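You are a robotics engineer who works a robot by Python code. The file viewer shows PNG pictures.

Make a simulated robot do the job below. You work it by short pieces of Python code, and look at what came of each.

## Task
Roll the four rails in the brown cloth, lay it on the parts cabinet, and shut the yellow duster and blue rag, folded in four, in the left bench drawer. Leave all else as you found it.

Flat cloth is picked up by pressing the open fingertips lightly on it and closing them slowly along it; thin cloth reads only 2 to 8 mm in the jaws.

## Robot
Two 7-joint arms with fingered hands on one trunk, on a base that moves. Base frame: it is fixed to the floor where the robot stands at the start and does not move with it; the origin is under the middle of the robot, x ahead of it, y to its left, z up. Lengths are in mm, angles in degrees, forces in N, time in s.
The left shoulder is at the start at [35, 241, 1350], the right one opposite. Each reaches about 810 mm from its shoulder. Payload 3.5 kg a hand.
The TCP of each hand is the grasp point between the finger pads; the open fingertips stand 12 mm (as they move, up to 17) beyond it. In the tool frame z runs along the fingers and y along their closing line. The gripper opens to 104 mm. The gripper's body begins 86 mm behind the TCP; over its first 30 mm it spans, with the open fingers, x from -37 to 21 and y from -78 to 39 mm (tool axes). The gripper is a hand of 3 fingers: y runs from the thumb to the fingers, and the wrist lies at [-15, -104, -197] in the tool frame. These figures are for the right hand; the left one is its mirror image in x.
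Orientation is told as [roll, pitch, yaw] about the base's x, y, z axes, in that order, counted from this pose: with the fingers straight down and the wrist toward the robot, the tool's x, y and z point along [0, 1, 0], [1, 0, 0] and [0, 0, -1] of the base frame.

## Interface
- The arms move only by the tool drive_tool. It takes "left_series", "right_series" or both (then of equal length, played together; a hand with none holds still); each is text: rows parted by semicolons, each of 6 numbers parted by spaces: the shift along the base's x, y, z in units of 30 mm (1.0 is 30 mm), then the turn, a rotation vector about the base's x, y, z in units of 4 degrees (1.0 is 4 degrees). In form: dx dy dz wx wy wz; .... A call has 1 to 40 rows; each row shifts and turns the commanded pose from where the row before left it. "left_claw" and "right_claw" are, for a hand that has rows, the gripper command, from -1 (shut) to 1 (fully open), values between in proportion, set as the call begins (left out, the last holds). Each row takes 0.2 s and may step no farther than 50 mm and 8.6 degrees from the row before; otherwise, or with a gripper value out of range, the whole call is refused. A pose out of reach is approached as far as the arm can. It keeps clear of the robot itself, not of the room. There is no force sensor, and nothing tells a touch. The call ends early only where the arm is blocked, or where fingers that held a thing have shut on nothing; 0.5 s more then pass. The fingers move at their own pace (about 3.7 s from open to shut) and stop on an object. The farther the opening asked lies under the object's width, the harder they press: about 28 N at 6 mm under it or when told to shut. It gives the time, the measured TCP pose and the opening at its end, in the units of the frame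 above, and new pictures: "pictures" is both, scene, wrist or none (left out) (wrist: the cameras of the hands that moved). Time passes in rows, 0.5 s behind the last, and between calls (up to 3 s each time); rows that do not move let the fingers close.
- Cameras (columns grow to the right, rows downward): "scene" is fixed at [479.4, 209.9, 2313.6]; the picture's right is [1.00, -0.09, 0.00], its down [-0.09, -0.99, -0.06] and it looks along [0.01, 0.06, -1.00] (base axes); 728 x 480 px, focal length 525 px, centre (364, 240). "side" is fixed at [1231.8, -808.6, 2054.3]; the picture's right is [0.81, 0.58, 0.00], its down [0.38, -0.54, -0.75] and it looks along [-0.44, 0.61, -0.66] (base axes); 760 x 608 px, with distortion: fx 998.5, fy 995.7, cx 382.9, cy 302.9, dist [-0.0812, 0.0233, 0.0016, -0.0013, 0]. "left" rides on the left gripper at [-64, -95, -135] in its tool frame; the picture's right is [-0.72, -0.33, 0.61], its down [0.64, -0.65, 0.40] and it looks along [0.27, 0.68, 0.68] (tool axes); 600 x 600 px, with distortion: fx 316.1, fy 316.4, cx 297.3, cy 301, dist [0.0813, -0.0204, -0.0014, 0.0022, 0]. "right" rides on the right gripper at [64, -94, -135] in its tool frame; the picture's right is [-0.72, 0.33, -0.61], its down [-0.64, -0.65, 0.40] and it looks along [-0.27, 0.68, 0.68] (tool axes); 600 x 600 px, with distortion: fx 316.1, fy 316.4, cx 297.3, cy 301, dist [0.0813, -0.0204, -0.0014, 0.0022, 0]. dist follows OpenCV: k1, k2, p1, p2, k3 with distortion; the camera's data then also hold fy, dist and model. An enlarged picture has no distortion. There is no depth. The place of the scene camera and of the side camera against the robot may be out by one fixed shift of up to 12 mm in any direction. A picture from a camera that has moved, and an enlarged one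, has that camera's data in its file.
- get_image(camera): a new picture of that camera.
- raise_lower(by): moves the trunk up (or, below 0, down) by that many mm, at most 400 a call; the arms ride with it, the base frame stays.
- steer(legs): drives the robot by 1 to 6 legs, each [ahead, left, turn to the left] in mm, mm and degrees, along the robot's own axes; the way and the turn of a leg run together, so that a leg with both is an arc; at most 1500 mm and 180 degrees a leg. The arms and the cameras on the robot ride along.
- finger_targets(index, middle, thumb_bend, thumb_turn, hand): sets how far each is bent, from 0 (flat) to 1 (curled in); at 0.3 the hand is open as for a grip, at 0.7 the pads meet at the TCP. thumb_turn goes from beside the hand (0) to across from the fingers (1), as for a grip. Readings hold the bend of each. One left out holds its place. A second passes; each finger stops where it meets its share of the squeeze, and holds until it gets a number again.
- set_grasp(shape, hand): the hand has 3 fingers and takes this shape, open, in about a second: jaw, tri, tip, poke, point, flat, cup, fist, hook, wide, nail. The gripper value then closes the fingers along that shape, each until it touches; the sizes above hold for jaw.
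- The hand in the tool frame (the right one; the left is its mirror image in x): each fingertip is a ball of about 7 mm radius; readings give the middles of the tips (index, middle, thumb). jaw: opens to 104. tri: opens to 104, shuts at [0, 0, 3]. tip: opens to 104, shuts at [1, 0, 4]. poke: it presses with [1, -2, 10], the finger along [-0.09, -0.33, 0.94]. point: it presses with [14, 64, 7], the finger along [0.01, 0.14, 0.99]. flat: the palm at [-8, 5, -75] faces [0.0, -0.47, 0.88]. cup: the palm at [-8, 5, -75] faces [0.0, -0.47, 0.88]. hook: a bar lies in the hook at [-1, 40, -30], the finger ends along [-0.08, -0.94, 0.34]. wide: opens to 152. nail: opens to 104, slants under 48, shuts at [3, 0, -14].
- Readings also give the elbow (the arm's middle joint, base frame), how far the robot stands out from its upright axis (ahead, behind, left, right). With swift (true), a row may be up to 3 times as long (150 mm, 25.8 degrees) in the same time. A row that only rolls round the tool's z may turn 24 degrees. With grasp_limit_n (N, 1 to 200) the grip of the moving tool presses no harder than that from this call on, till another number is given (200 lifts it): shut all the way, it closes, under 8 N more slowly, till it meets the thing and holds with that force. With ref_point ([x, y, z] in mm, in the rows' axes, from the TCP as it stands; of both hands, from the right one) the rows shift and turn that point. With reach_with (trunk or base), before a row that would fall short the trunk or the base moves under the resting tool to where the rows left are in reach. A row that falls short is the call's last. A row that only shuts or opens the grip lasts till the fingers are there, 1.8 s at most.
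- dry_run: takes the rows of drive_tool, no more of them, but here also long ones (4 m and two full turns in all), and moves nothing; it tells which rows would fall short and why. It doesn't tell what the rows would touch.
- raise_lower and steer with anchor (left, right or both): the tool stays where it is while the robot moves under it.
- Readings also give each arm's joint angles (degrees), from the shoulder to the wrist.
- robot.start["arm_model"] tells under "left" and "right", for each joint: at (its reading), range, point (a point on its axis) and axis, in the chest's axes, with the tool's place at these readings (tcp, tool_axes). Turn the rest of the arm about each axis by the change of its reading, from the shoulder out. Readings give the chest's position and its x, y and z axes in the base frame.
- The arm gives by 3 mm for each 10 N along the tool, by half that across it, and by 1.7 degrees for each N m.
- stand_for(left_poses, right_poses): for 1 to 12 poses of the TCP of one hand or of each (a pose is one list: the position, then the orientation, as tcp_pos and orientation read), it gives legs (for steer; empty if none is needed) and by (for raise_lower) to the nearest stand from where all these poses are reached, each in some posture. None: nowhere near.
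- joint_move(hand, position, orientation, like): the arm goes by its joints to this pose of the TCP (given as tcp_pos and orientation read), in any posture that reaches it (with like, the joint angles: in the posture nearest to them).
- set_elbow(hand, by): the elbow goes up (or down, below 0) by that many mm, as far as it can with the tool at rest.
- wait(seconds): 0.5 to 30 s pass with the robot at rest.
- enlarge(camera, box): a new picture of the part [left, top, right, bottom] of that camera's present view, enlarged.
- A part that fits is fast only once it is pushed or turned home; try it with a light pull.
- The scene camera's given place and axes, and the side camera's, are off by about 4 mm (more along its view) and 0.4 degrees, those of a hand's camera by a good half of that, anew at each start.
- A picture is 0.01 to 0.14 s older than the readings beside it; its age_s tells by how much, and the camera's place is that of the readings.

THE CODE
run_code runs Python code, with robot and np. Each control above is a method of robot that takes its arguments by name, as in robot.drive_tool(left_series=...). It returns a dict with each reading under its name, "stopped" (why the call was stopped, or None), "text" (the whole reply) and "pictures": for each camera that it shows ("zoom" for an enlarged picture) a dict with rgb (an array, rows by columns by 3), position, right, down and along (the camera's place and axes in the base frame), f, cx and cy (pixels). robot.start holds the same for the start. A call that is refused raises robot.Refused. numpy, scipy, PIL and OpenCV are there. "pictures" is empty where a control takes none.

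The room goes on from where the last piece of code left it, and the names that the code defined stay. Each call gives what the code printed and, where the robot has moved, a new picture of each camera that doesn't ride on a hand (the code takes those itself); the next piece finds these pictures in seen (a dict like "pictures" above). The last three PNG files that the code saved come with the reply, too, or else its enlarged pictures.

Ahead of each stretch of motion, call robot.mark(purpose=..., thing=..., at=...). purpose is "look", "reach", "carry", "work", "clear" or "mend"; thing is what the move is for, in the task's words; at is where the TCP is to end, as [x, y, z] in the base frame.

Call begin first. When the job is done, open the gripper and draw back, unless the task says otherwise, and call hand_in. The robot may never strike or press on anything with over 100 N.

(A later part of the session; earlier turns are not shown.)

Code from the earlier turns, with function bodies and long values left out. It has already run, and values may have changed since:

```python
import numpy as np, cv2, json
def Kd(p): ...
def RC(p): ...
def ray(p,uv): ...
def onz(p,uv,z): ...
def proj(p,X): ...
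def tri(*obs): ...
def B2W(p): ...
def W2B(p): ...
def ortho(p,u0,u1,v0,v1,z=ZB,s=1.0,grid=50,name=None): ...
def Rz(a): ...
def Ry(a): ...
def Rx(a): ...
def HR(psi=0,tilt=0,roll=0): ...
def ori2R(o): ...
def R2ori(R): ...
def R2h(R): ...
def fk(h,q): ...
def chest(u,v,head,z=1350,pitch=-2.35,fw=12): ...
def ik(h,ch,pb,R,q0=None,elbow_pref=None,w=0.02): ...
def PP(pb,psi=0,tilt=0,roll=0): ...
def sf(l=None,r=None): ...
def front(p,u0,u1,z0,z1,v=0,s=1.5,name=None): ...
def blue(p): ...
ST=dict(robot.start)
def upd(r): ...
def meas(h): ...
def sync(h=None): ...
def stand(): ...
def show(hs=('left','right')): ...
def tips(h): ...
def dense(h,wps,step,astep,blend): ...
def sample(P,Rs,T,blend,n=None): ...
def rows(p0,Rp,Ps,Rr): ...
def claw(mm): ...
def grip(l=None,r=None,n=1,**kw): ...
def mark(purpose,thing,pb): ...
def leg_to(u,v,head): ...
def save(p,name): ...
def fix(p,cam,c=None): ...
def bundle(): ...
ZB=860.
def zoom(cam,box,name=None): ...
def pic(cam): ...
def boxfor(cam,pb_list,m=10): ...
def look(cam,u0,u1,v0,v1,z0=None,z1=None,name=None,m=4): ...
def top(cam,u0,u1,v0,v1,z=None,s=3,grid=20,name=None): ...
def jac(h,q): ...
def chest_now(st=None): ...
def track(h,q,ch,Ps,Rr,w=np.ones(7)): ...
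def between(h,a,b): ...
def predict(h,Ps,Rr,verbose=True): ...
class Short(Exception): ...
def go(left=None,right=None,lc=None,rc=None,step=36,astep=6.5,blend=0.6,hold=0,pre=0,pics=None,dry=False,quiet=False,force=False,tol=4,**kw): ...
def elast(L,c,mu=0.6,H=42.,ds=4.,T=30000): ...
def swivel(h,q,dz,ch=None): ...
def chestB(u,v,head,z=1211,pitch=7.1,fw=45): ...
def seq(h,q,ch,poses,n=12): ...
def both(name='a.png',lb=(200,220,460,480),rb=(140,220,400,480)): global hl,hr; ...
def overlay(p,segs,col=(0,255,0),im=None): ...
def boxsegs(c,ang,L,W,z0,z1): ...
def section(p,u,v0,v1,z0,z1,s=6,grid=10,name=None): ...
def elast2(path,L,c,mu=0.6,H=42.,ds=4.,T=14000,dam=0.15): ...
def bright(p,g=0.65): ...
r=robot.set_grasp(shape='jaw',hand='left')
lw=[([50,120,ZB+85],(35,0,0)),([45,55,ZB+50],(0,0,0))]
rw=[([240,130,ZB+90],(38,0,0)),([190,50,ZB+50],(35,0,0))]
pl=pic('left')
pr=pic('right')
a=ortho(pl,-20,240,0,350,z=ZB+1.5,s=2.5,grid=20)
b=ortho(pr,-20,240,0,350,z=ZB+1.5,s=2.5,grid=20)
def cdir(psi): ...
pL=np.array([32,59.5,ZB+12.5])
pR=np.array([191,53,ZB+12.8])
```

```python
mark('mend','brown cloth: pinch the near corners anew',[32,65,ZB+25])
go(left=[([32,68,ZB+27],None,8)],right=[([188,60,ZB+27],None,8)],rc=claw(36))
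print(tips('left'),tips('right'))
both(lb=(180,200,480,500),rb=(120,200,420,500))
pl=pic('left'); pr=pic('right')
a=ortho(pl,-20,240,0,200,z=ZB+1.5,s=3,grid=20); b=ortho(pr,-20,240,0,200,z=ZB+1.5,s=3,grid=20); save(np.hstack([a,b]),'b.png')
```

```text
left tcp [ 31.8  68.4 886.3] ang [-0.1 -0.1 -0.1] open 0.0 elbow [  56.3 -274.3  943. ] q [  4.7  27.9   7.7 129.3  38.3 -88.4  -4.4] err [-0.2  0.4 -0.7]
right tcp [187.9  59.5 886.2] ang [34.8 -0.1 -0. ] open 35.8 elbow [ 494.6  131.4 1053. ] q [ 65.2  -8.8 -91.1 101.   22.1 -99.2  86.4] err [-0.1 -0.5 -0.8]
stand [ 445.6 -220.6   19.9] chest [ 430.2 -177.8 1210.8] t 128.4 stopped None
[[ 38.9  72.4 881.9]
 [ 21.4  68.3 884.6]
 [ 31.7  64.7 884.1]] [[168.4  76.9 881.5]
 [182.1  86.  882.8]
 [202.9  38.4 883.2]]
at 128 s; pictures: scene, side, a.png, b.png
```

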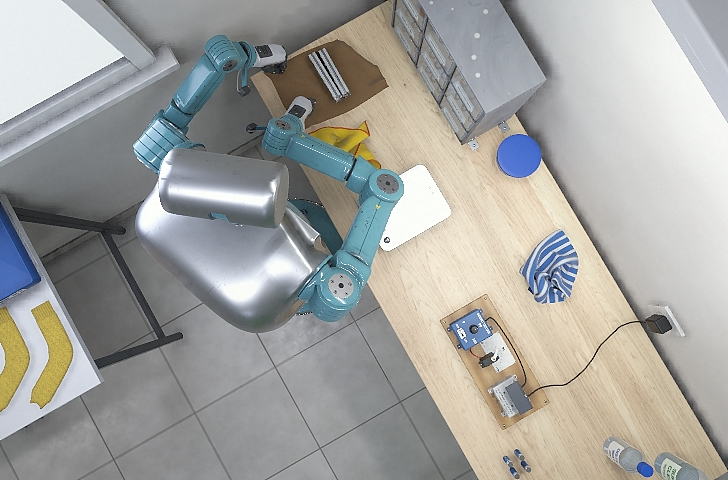

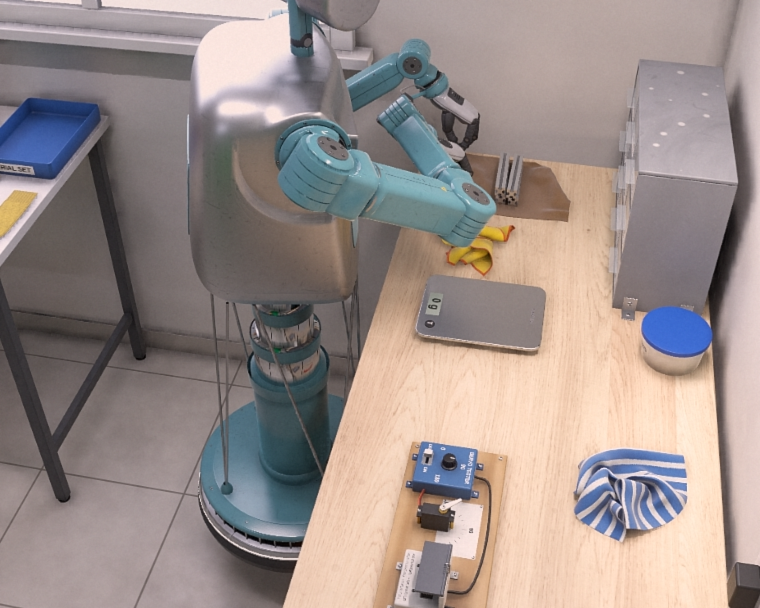

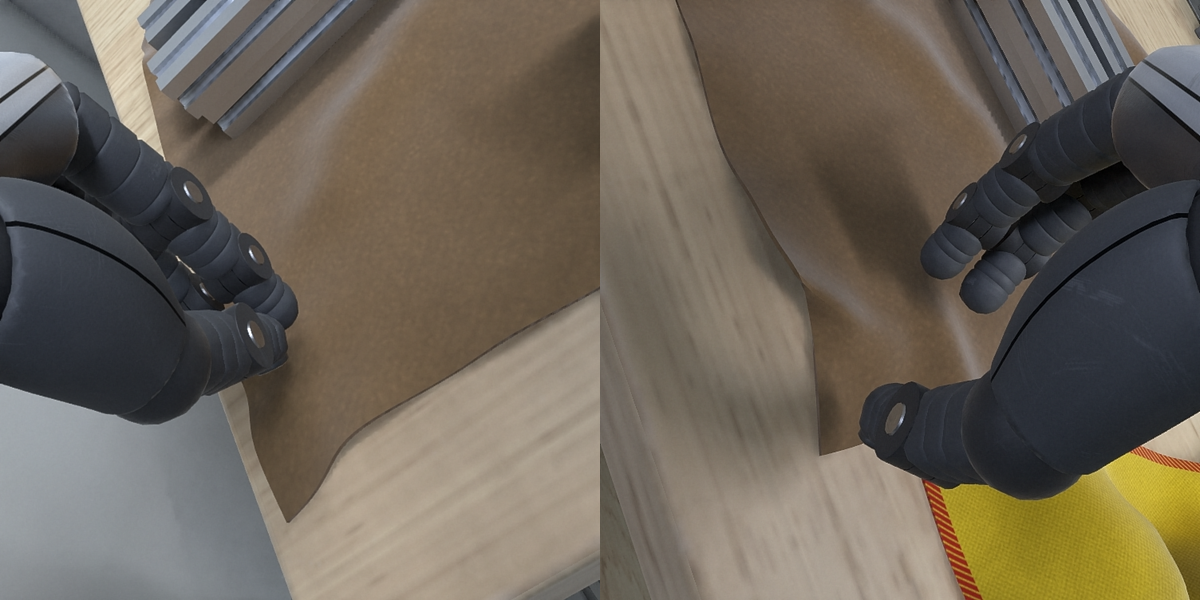

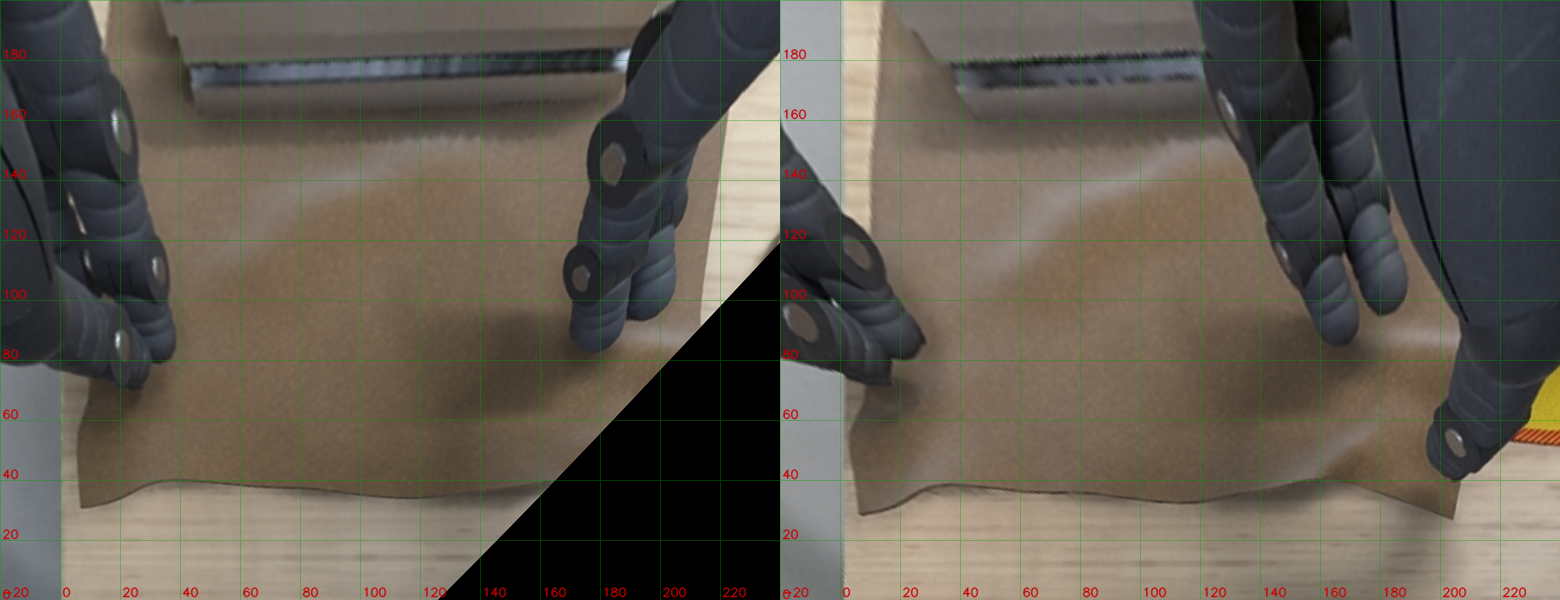

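```python
pL=np.array([24,53.5,ZB+11.2]); pR=np.array([187,43.5,ZB+11.2])
go(left=[(pL+[0,0,17],(0,1.5,0),4)],right=[(pR+[0,0,17],(35,1.5,0),4)],lc=claw(31),rc=claw(31),hold=1,quiet=True)
go(left=[(pL,None,6)],right=[(pR,None,6)])
print(tips('left'),tips('right'))
both('a.png',lb=(180,200,480,500),rb=(120,200,420,500))
go(left=[(pL+cdir(0)*6,None,1)],right=[(pR+cdir(35)*6,None,1)],lc=-1,rc=-1,blend=0,hold=3)
print(tips('left'),tips('right'))
both('b.png',lb=(180,200,480,500),rb=(120,200,420,500))
```

```text
left tcp [ 23.9  54.  872.6] ang [-0.1  1.2  0. ] open 29.4 elbow [  64.  -298.6  943. ] q [ -0.8  27.8  11.1 129.2  39.8 -83.5  -7.8] err [-0.1  0.5  1.4]
right tcp [186.3  42.8 872.7] ang [34.9  1.3  0.3] open 30.4 elbow [ 493.9  115.3 1035. ] q [ 60.6 -10.  -92.4 100.6  16.2 -99.7  86.5] err [-0.7 -0.7  1.5]
stand [ 445.6 -220.6   19.9] chest [ 430.8 -178.3 1211.5] t 131.7 stopped None
[[ 29.7  77.4 869.7]
 [ 12.3  76.4 869. ]
 [ 24.2  29.7 869.3]] [[167.8  58.  869.1]
 [182.1  68.3 869.1]
 [200.1  24.7 870.3]]
left tcp [ 24.4  59.7 872.6] ang [-0.1  1.3  0. ] open 0.0 elbow [  62.9 -293.8  943. ] q [  0.3  27.7  10.2 128.4  39.2 -83.4  -7.6] err [0.4 0.2 1.4]
right tcp [183.3  46.4 873.1] ang [35.   1.5  0. ] open 0.0 elbow [ 492.1  116.1 1036. ] q [ 60.9 -10.3 -92.2  99.6  16.4 -99.2  85.8] err [-0.2 -2.   1.9]
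stand [ 445.6 -220.6   19.9] chest [ 430.9 -178.5 1211.5] t 135.3 stopped None
[[ 31.5  63.2 868.1]
 [ 14.6  60.4 870. ]
 [ 24.1  52.7 869.2]] [[177.7  43.4 869.9]
 [191.9  54.7 867.9]
 [190.8  37.1 868.2]]
at 135 s; pictures: scene, side, a.png, b.png
```

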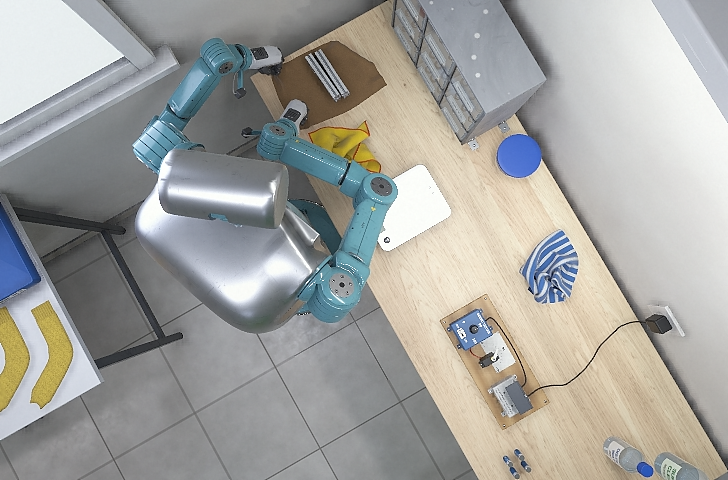

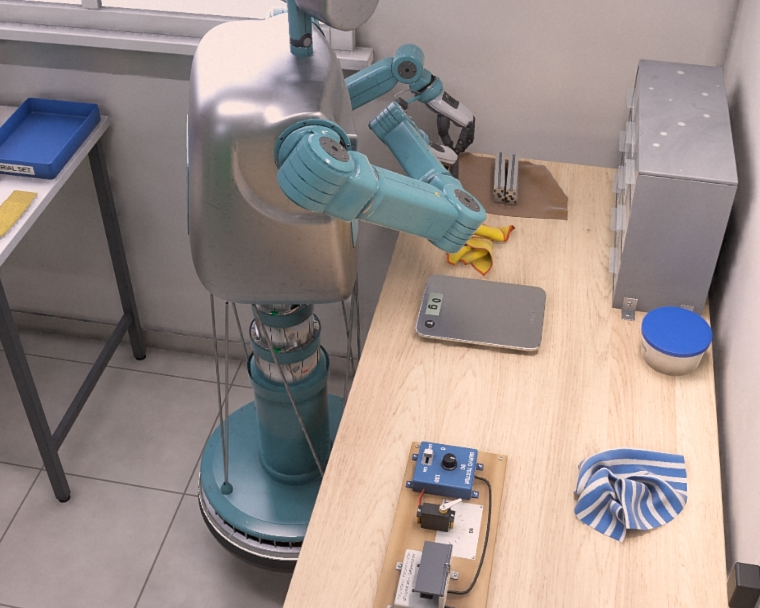

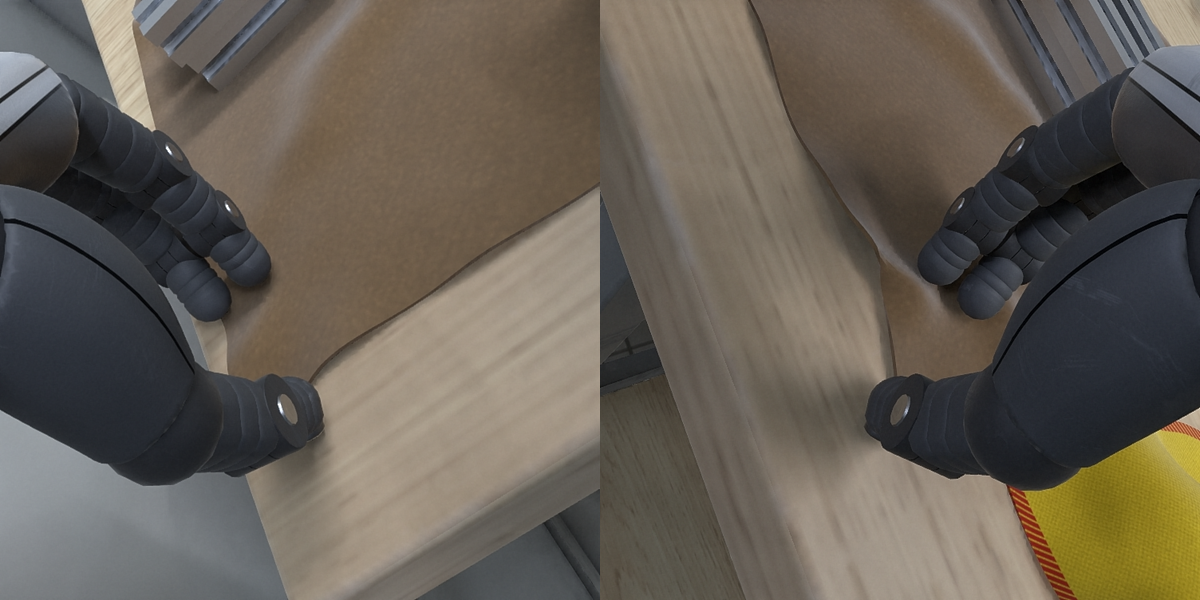

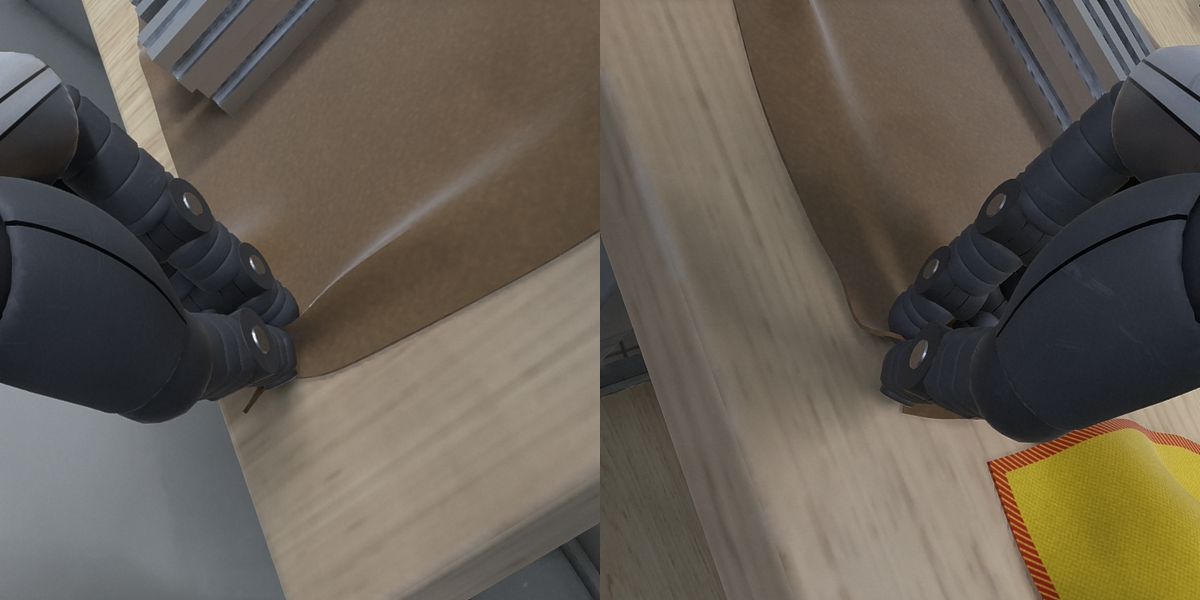

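```python
mark('work','brown cloth: turn the near end over the rails',[24,190,ZB+66])
lw=[([24,62,ZB+24],None,6),([24,82,ZB+52],(0,0,0),12),([24,120,ZB+74],None,14),([24,155,ZB+76],None,14),([24,186,ZB+68],None,12)]
rw=[([184,49,ZB+24],None,6),([185,72,ZB+52],(35,0,0),12),([186,114,ZB+74],None,14),([187,152,ZB+76],None,14),([187,186,ZB+68],None,12)]
if go(left=lw,right=rw,dry=True):
    go(left=lw,right=rw)
    print(tips('left'),tips('right'))
    both('a.png',lb=(170,170,530,530),rb=(70,170,430,530))
    look('scene',0,240,100,300,ZB,ZB+60,'b.png'); look('side',0,240,100,300,ZB,ZB+60,'c.png')
```

```text
16 rows: ['every row is in reach']
left pred elbow end [  34.7 -150.5  971. ] leftmost [  29.6 -187.8  963.2] lowest z 943 q end [ 31.9  24.5  -6.6 109.   34.2 -91.5  -2. ] err 0.2
right pred elbow end [ 529.   167.9 1079.5] leftmost [ 492.6  119.1 1041. ] lowest z 1037 q end [ 70.4  -0.3 -78.2  93.   28.4 -89.5  69. ] err 0.2
left tcp [ 24.  186.5 927.7] ang [-0.1 -0.1 -0.1] open 0.0 elbow [  33.4 -149.9  971. ] q [ 32.1  24.8  -6.9 109.   34.5 -91.5  -1.6] err [ 0.   0.5 -0.3]
right tcp [187.  185.2 927. ] ang [35.   0.1 -0.1] open 1.3 elbow [ 527.9  183.4 1112. ] q [ 78.1   0.7 -86.3  93.4  35.2 -85.4  76.4] err [-0.  -0.8 -1. ]
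stand [ 445.6 -220.6   19.9] chest [ 430.3 -177.7 1210.9] t 139.0 stopped None
[[ 31.1 189.9 923.1]
 [ 14.2 187.2 925.1]
 [ 23.8 179.5 924.5]] [[177.9 180.8 922.9]
 [195.4 196.5 923.2]
 [192.1 184.1 927.6]]
at 139 s; pictures: scene, side, a.png, b.png, c.png
```

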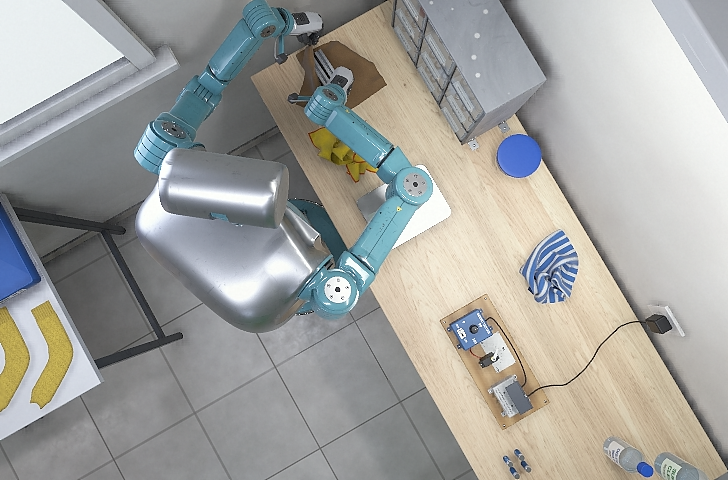

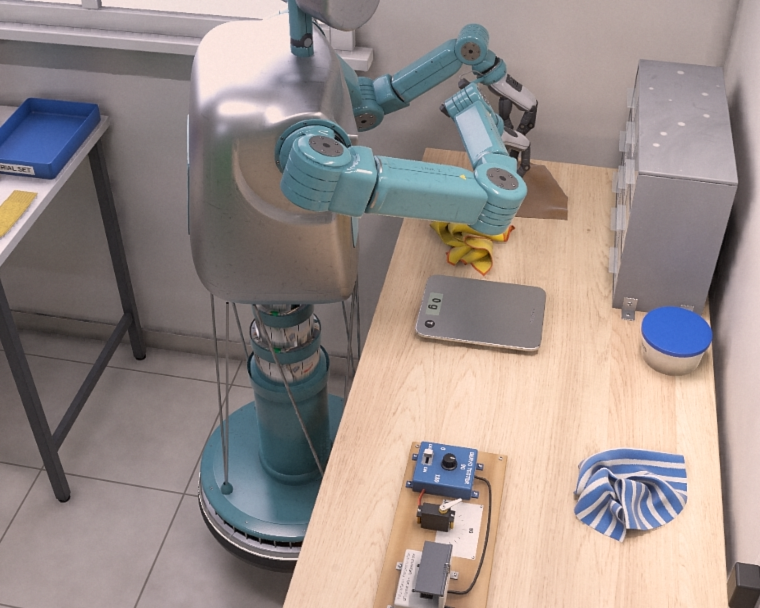

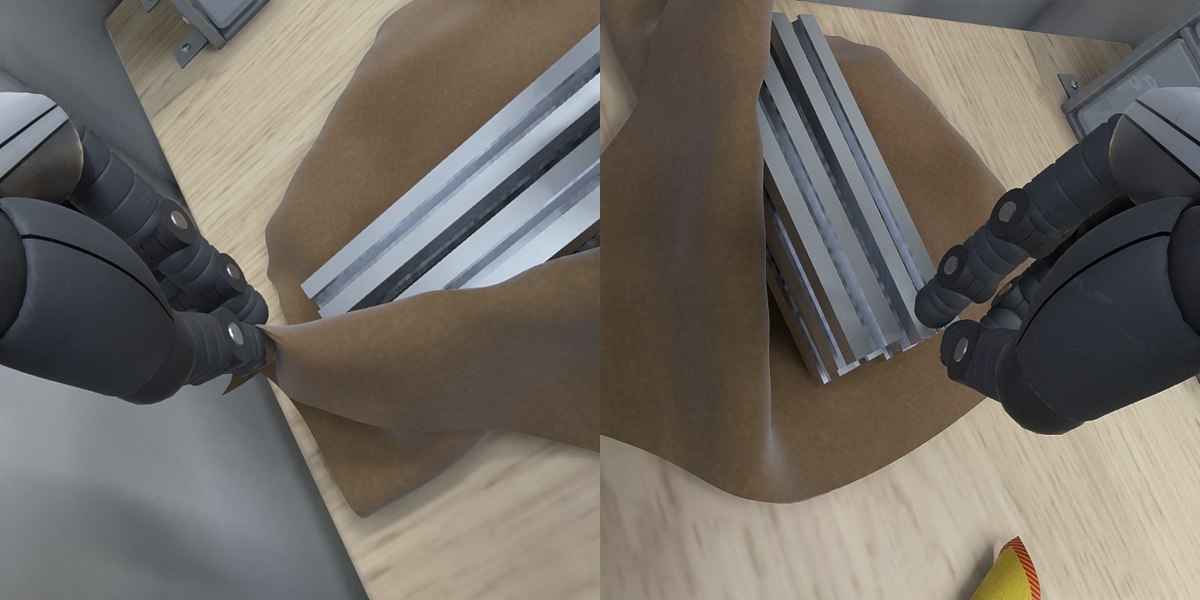

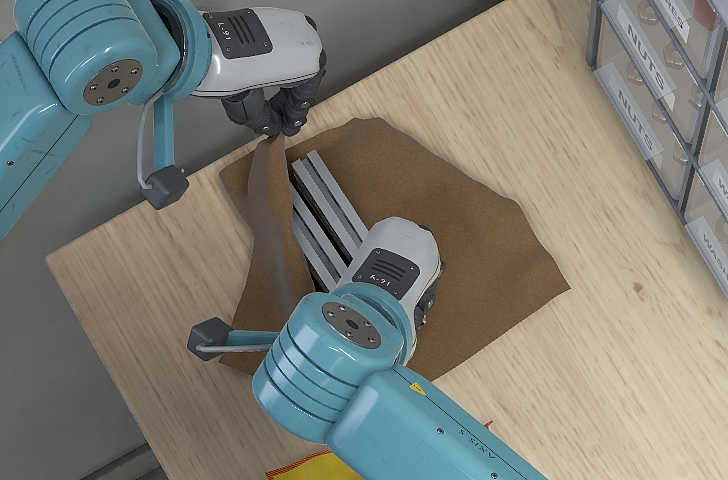

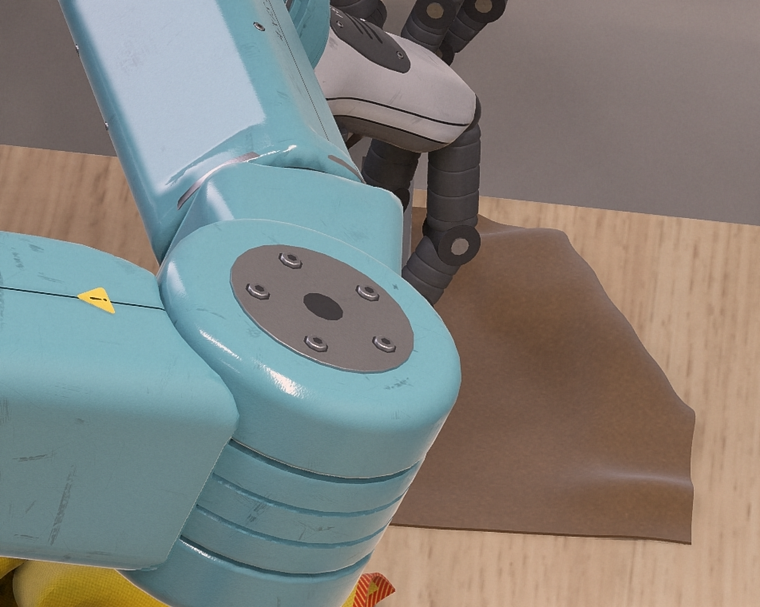

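```python
pl=pic('left'); pr=pic('right'); save(np.hstack([bright(pl,.8),bright(pr,.8)]),'a.png')
a=ortho(pl,-20,260,0,260,z=ZB+1.5,s=2.5,grid=20); b=ortho(pr,-20,260,0,260,z=ZB+1.5,s=2.5,grid=20); save(np.hstack([a,b]),'b.png')
top('scene',-20,260,0,350,ZB+1.5,2.5,name='c.png')
```

```text
at 139 s; pictures: a.png, b.png, c.png
```

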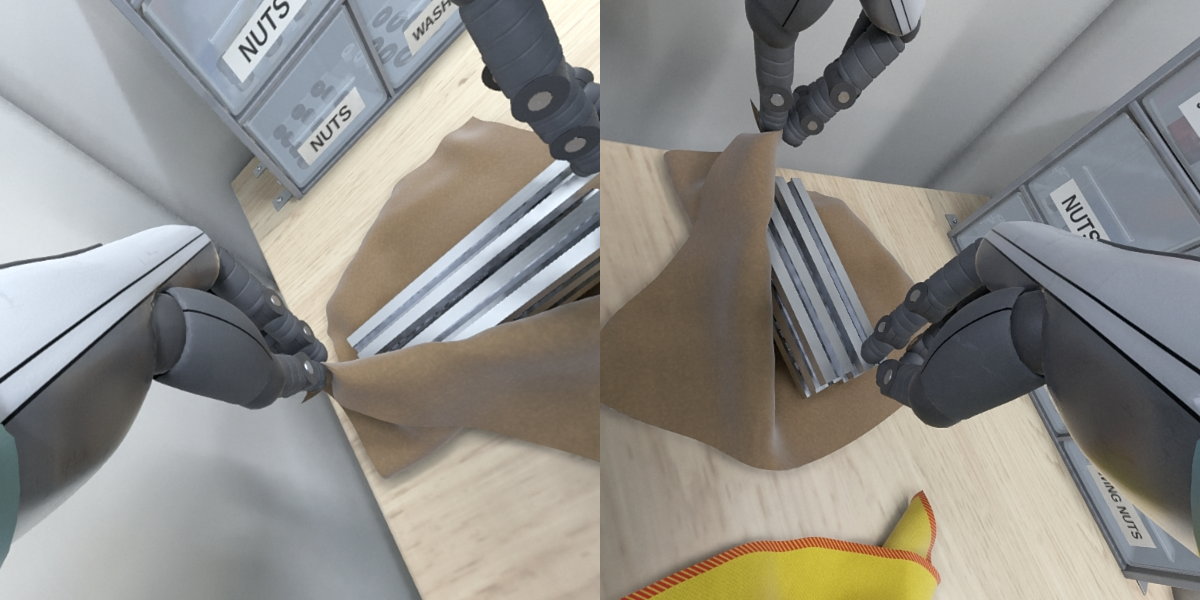

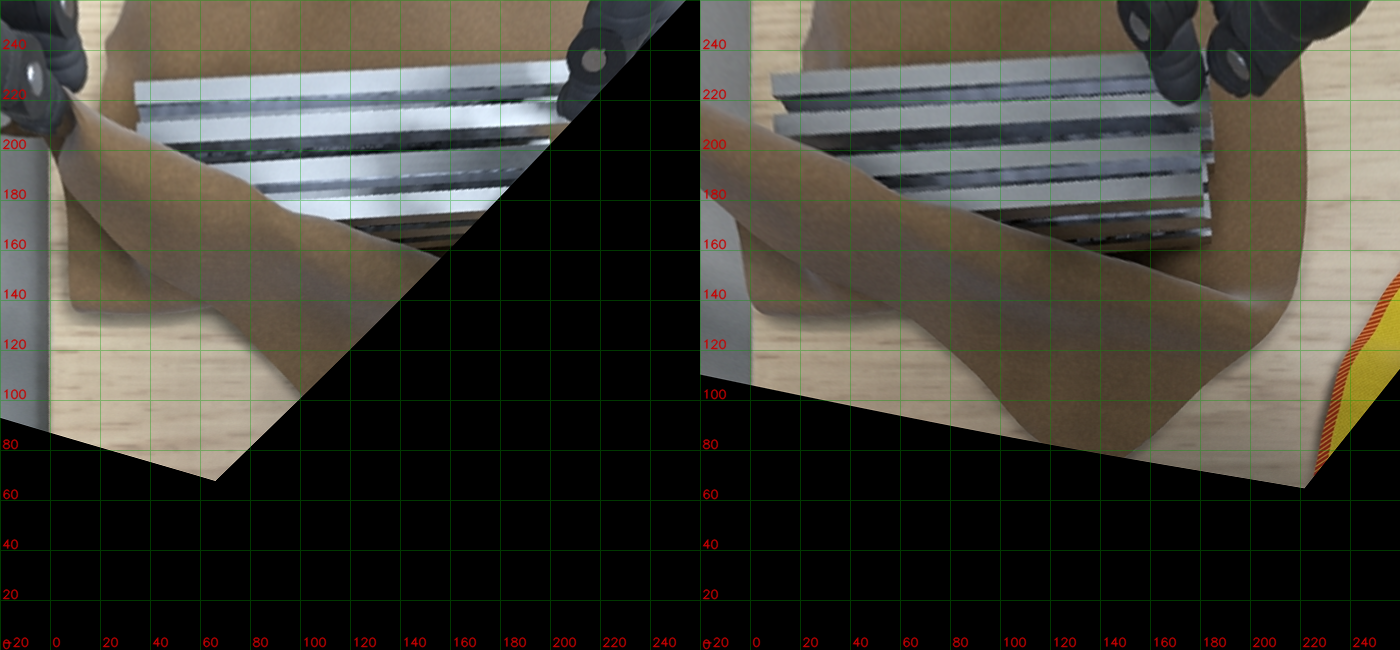

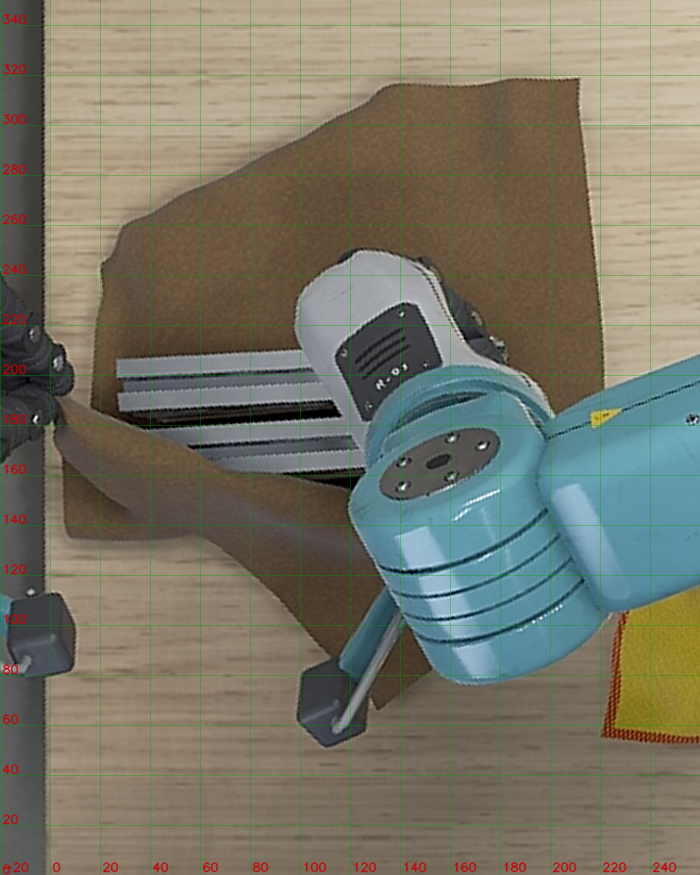

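```python
mark('mend','brown cloth: retake the near right corner',[136,91,ZB+11.5])
rw=[([195,135,ZB+72],(62,0,0)),([165,100,ZB+50],(82,0,0)),([136,91,ZB+30],(82,1,0),14),([136,91,ZB+11.5],None,6)]
if go(right=rw,dry=True):
    go(right=rw,rc=claw(38))
    print(tips('right'))
    hr=zoom('right',[120,200,420,500]); a=bright(hr,.8)
    grip(r=0,n=2)
    print(tips('right'))
    hr=zoom('right',[120,200,420,500]); save(np.hstack([a,bright(hr,.8)]),'a.png')
```

```text
15 rows: ['every row is in reach']
right pred elbow end [ 512.8  167.6 1093. ] leftmost [ 512.6  170.4 1099.2] lowest z 1093 q end [ 74.8  -3.1 -93.5  87.1  46.  -54.7  37. ] err 0.2
right tcp [135.4  89.9 872.8] ang [82.   0.9  0. ] open 35.8 elbow [ 512.1  165.3 1089.9] q [ 73.8  -3.3 -92.4  86.9  45.6 -55.6  36.2] err [-0.6 -1.1  1.3]
stand [ 445.6 -220.6   19.9] chest [ 430.5 -178.2 1211.6] t 142.6 stopped None
[[108.4  88.  868.4]
 [111.  104.3 868.8]
 [162.1  85.6 869.6]]
right tcp [135.   90.5 873.3] ang [82.   1.1 -0.1] open 0.0 elbow [ 512.1  165.3 1089.9] q [ 73.8  -3.3 -92.3  87.   45.4 -55.6  36.2] err [-1.  -0.5  1.8]
stand [ 445.6 -220.6   19.9] chest [ 430.5 -178.  1211.5] t 145.3 stopped None
[[134.   84.1 870.1]
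 [134.2 100.3 869.2]
 [140.2  89.1 870.6]]
at 145 s; pictures: scene, side, a.png
```

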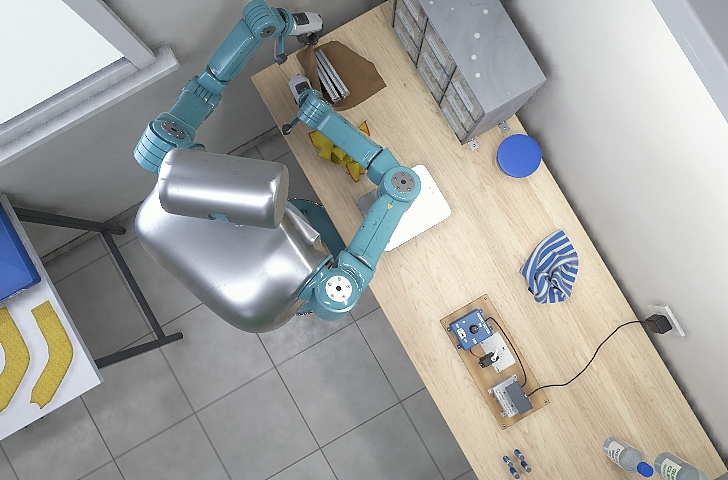

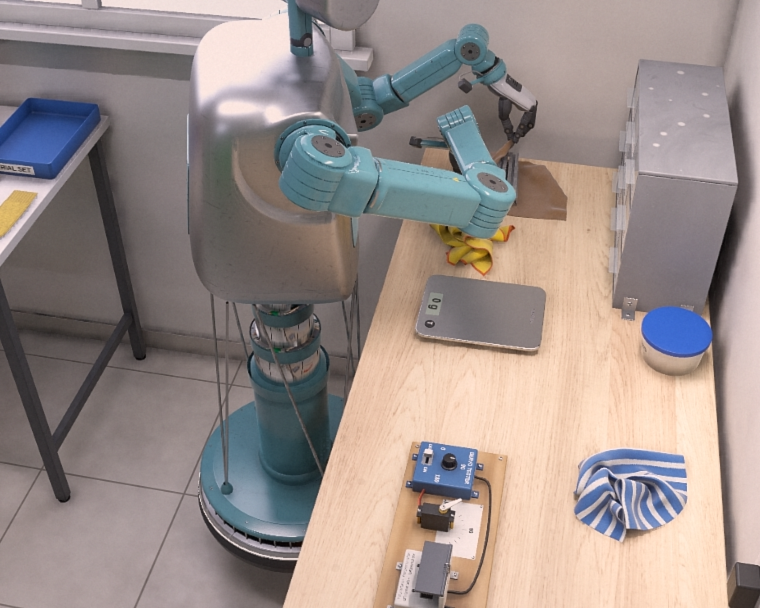

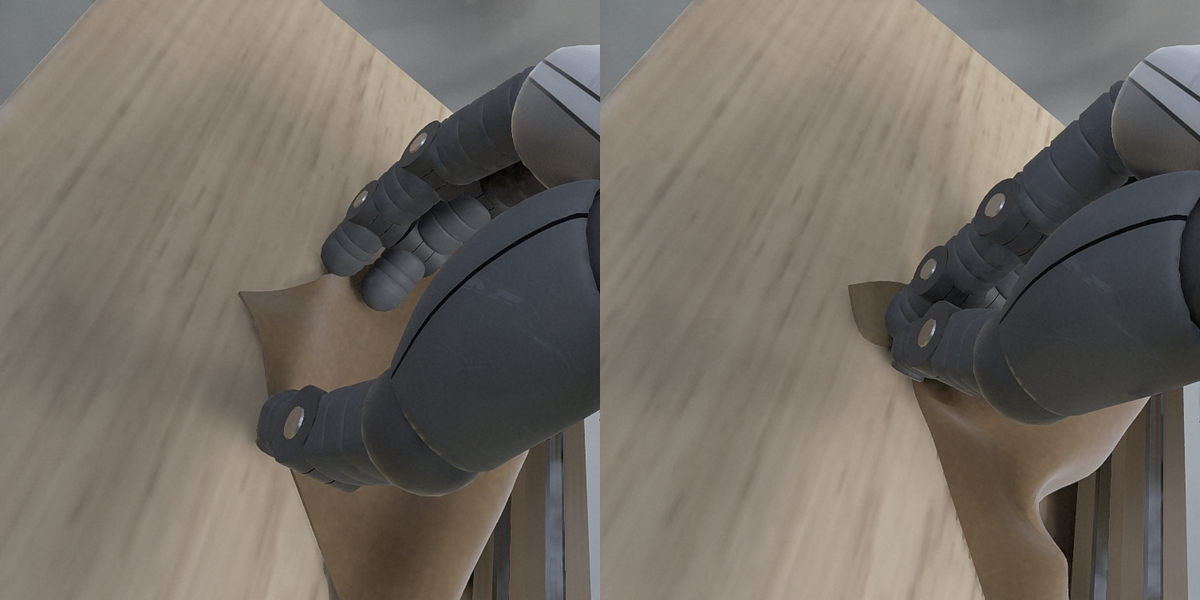

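```python
mark('work','brown cloth: turn the near end over the rails',[188,186,ZB+68])
go(right=[([140,91,ZB+24],None,6),([170,100,ZB+55],(82,0,0),12)],grasp_limit_n=12)
print(tips('right'))
pl=pic('left'); pr=pic('right'); save(np.hstack([bright(pl,.8),bright(pr,.8)]),'a.png')
```

```text
right tcp [169.5  99.2 913.9] ang [82.  -0.   0.2] open 0.0 elbow [ 540.7  187.5 1109. ] q [ 77.6   3.3 -89.   97.6  49.7 -61.4  36.9] err [-0.5 -0.8 -1.1]
stand [ 445.6 -220.6   19.9] chest [ 430.3 -177.9 1211.5] t 147.4 stopped None
[[168.2  92.9 910.6]
 [168.7 110.4 909.5]
 [176.4 100.7 910.5]]
at 148 s; pictures: scene, side, a.png
```

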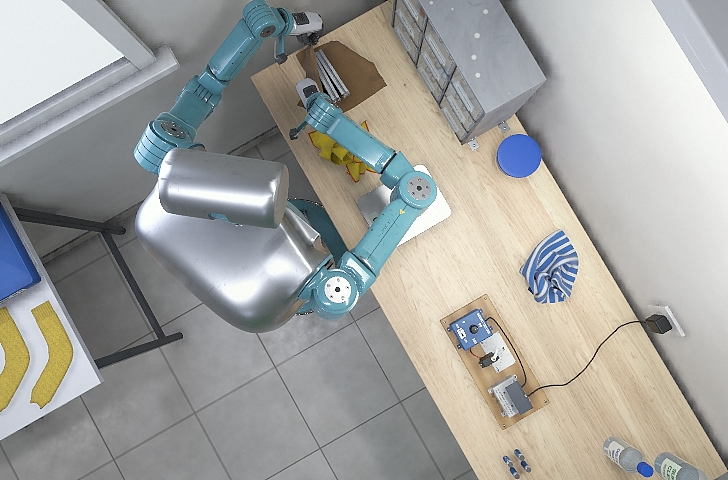

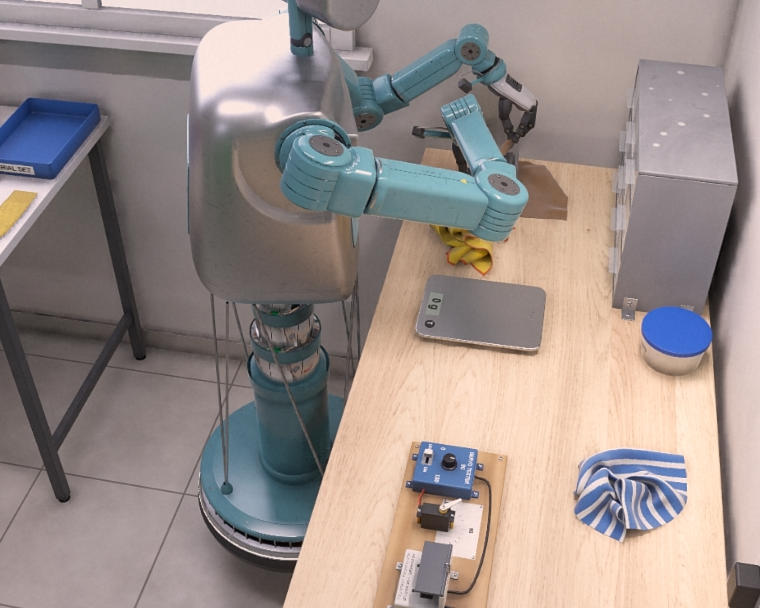

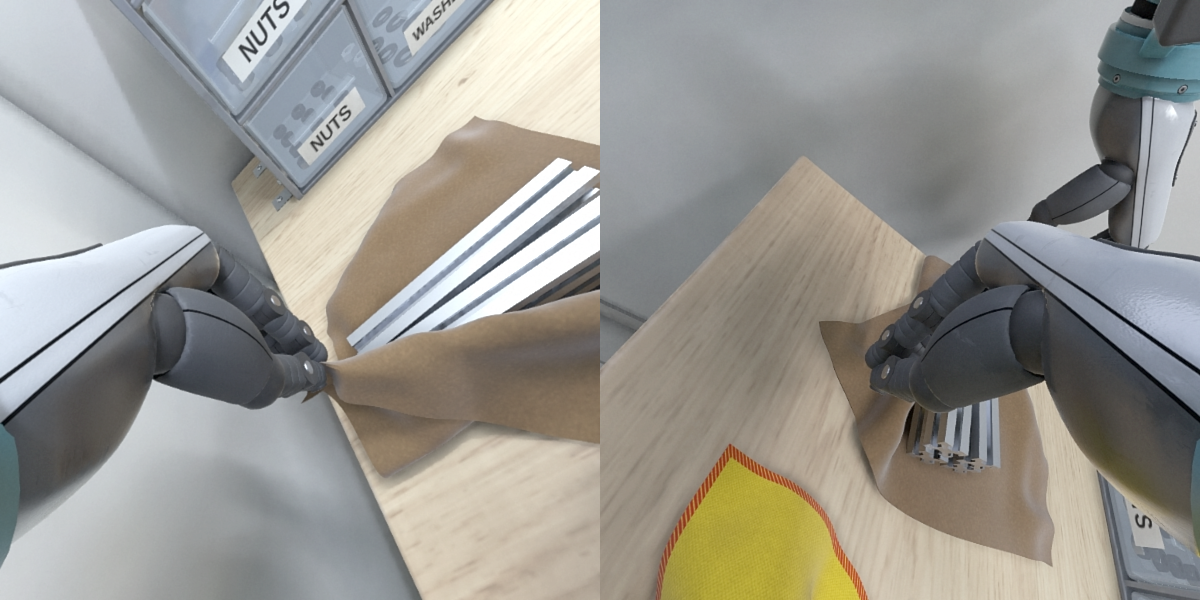

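```python
h1=zoom('right',[170,230,400,520]); h2=zoom('left',[320,300,600,560]); save(np.hstack([bright(h1),bright(h2)]),'a.png')
a=ortho(pl,-20,260,0,260,z=ZB+1.5,s=2.5,grid=20); b=ortho(pr,-20,260,0,260,z=ZB+1.5,s=2.5,grid=20); save(np.hstack([a,b]),'b.png')
top('scene',-20,260,0,350,ZB+1.5,2.5,name='c.png')
print(W2B(pl['position']),W2B(pr['position']))
```

```text
[  90.7   90.3 1063.7] [ 254.7   20.7 1049.4]
at 149 s; pictures: a.png, b.png, c.png
```

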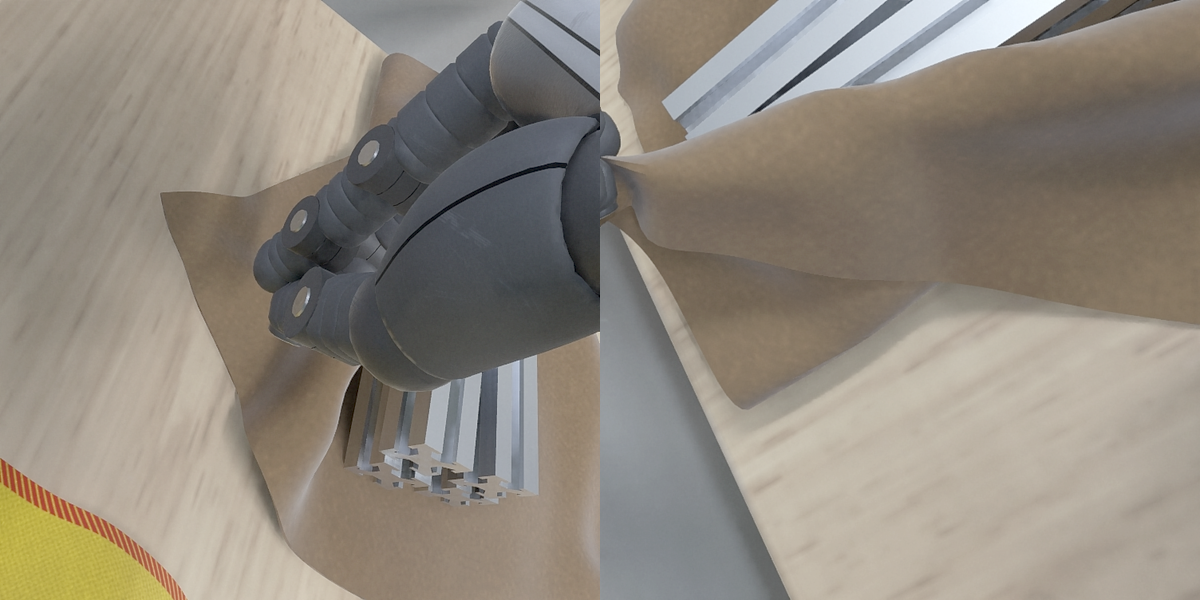

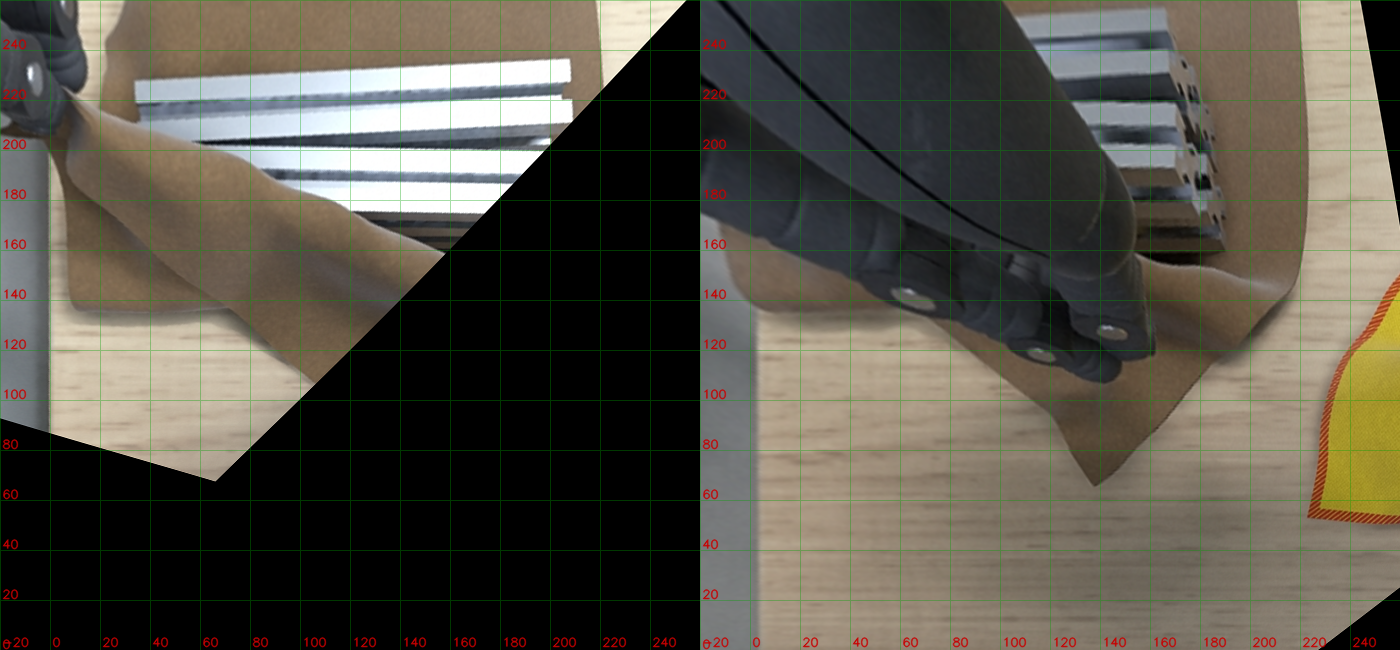

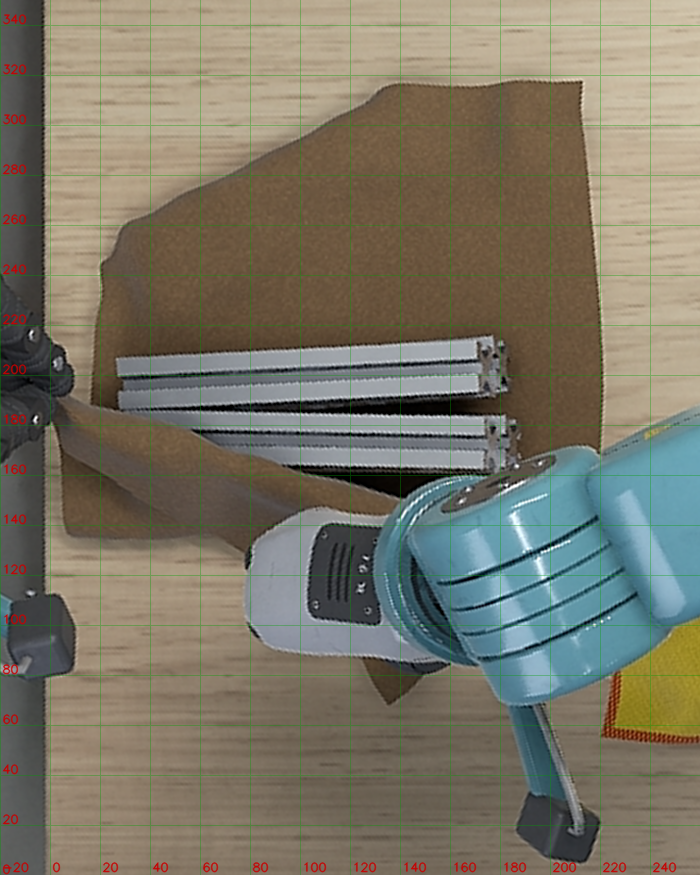

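```python
mark('mend','brown cloth: retake the near right corner',[141,106,ZB+12.5])
rw=[([150,104,ZB+48],(86,0,0),8),([142,106,ZB+30],(86,0.5,0),8),([142,106,ZB+12.5],None,5)]
if go(right=rw,dry=True):
    go(right=rw,rc=claw(58),grasp_limit_n=200,pre=2)
    print(tips('right'))
    hr=zoom('right',[120,200,440,520]); a=bright(hr,.8)
    grip(r=22,n=2)
    print(tips('right'))
    hr=zoom('right',[120,200,440,520]); save(np.hstack([a,bright(hr,.8)]),'a.png')
```

```text
11 rows: ['every row is in reach']
right pred elbow end [ 521.6  171.7 1092.9] leftmost [ 521.6  173.9 1097.8] lowest z 1093 q end [ 74.5  -1.2 -91.5  85.4  51.3 -52.9  27.3] err 0.1
right tcp [141.6 105.2 872.6] ang [86.2  0.4  0. ] open 57.6 elbow [ 521.2  171.  1091. ] q [ 74.1  -1.4 -91.1  85.3  51.3 -53.3  26.8] err [-0.4 -0.8  0.1]
stand [ 445.6 -220.6   19.9] chest [ 430.4 -178.  1211.6] t 153.2 stopped None
[[105.1 102.2 868.7]
 [105.8 119.5 868.3]
 [178.8 103.1 869.4]]
right tcp [141.8 105.2 871.8] ang [86.2  0.3 -0. ] open 14.7 elbow [ 521.2  171.  1091. ] q [ 74.1  -1.4 -91.1  85.2  51.3 -53.3  26.7] err [-0.2 -0.8 -0.7]
stand [ 445.6 -220.6   19.9] chest [ 430.3 -177.9 1211.5] t 154.9 stopped None
[[132.2 100.9 870.3]
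 [130.2 116.8 869.7]
 [149.8 104.6 872.4]]
at 155 s; pictures: scene, side, a.png
```

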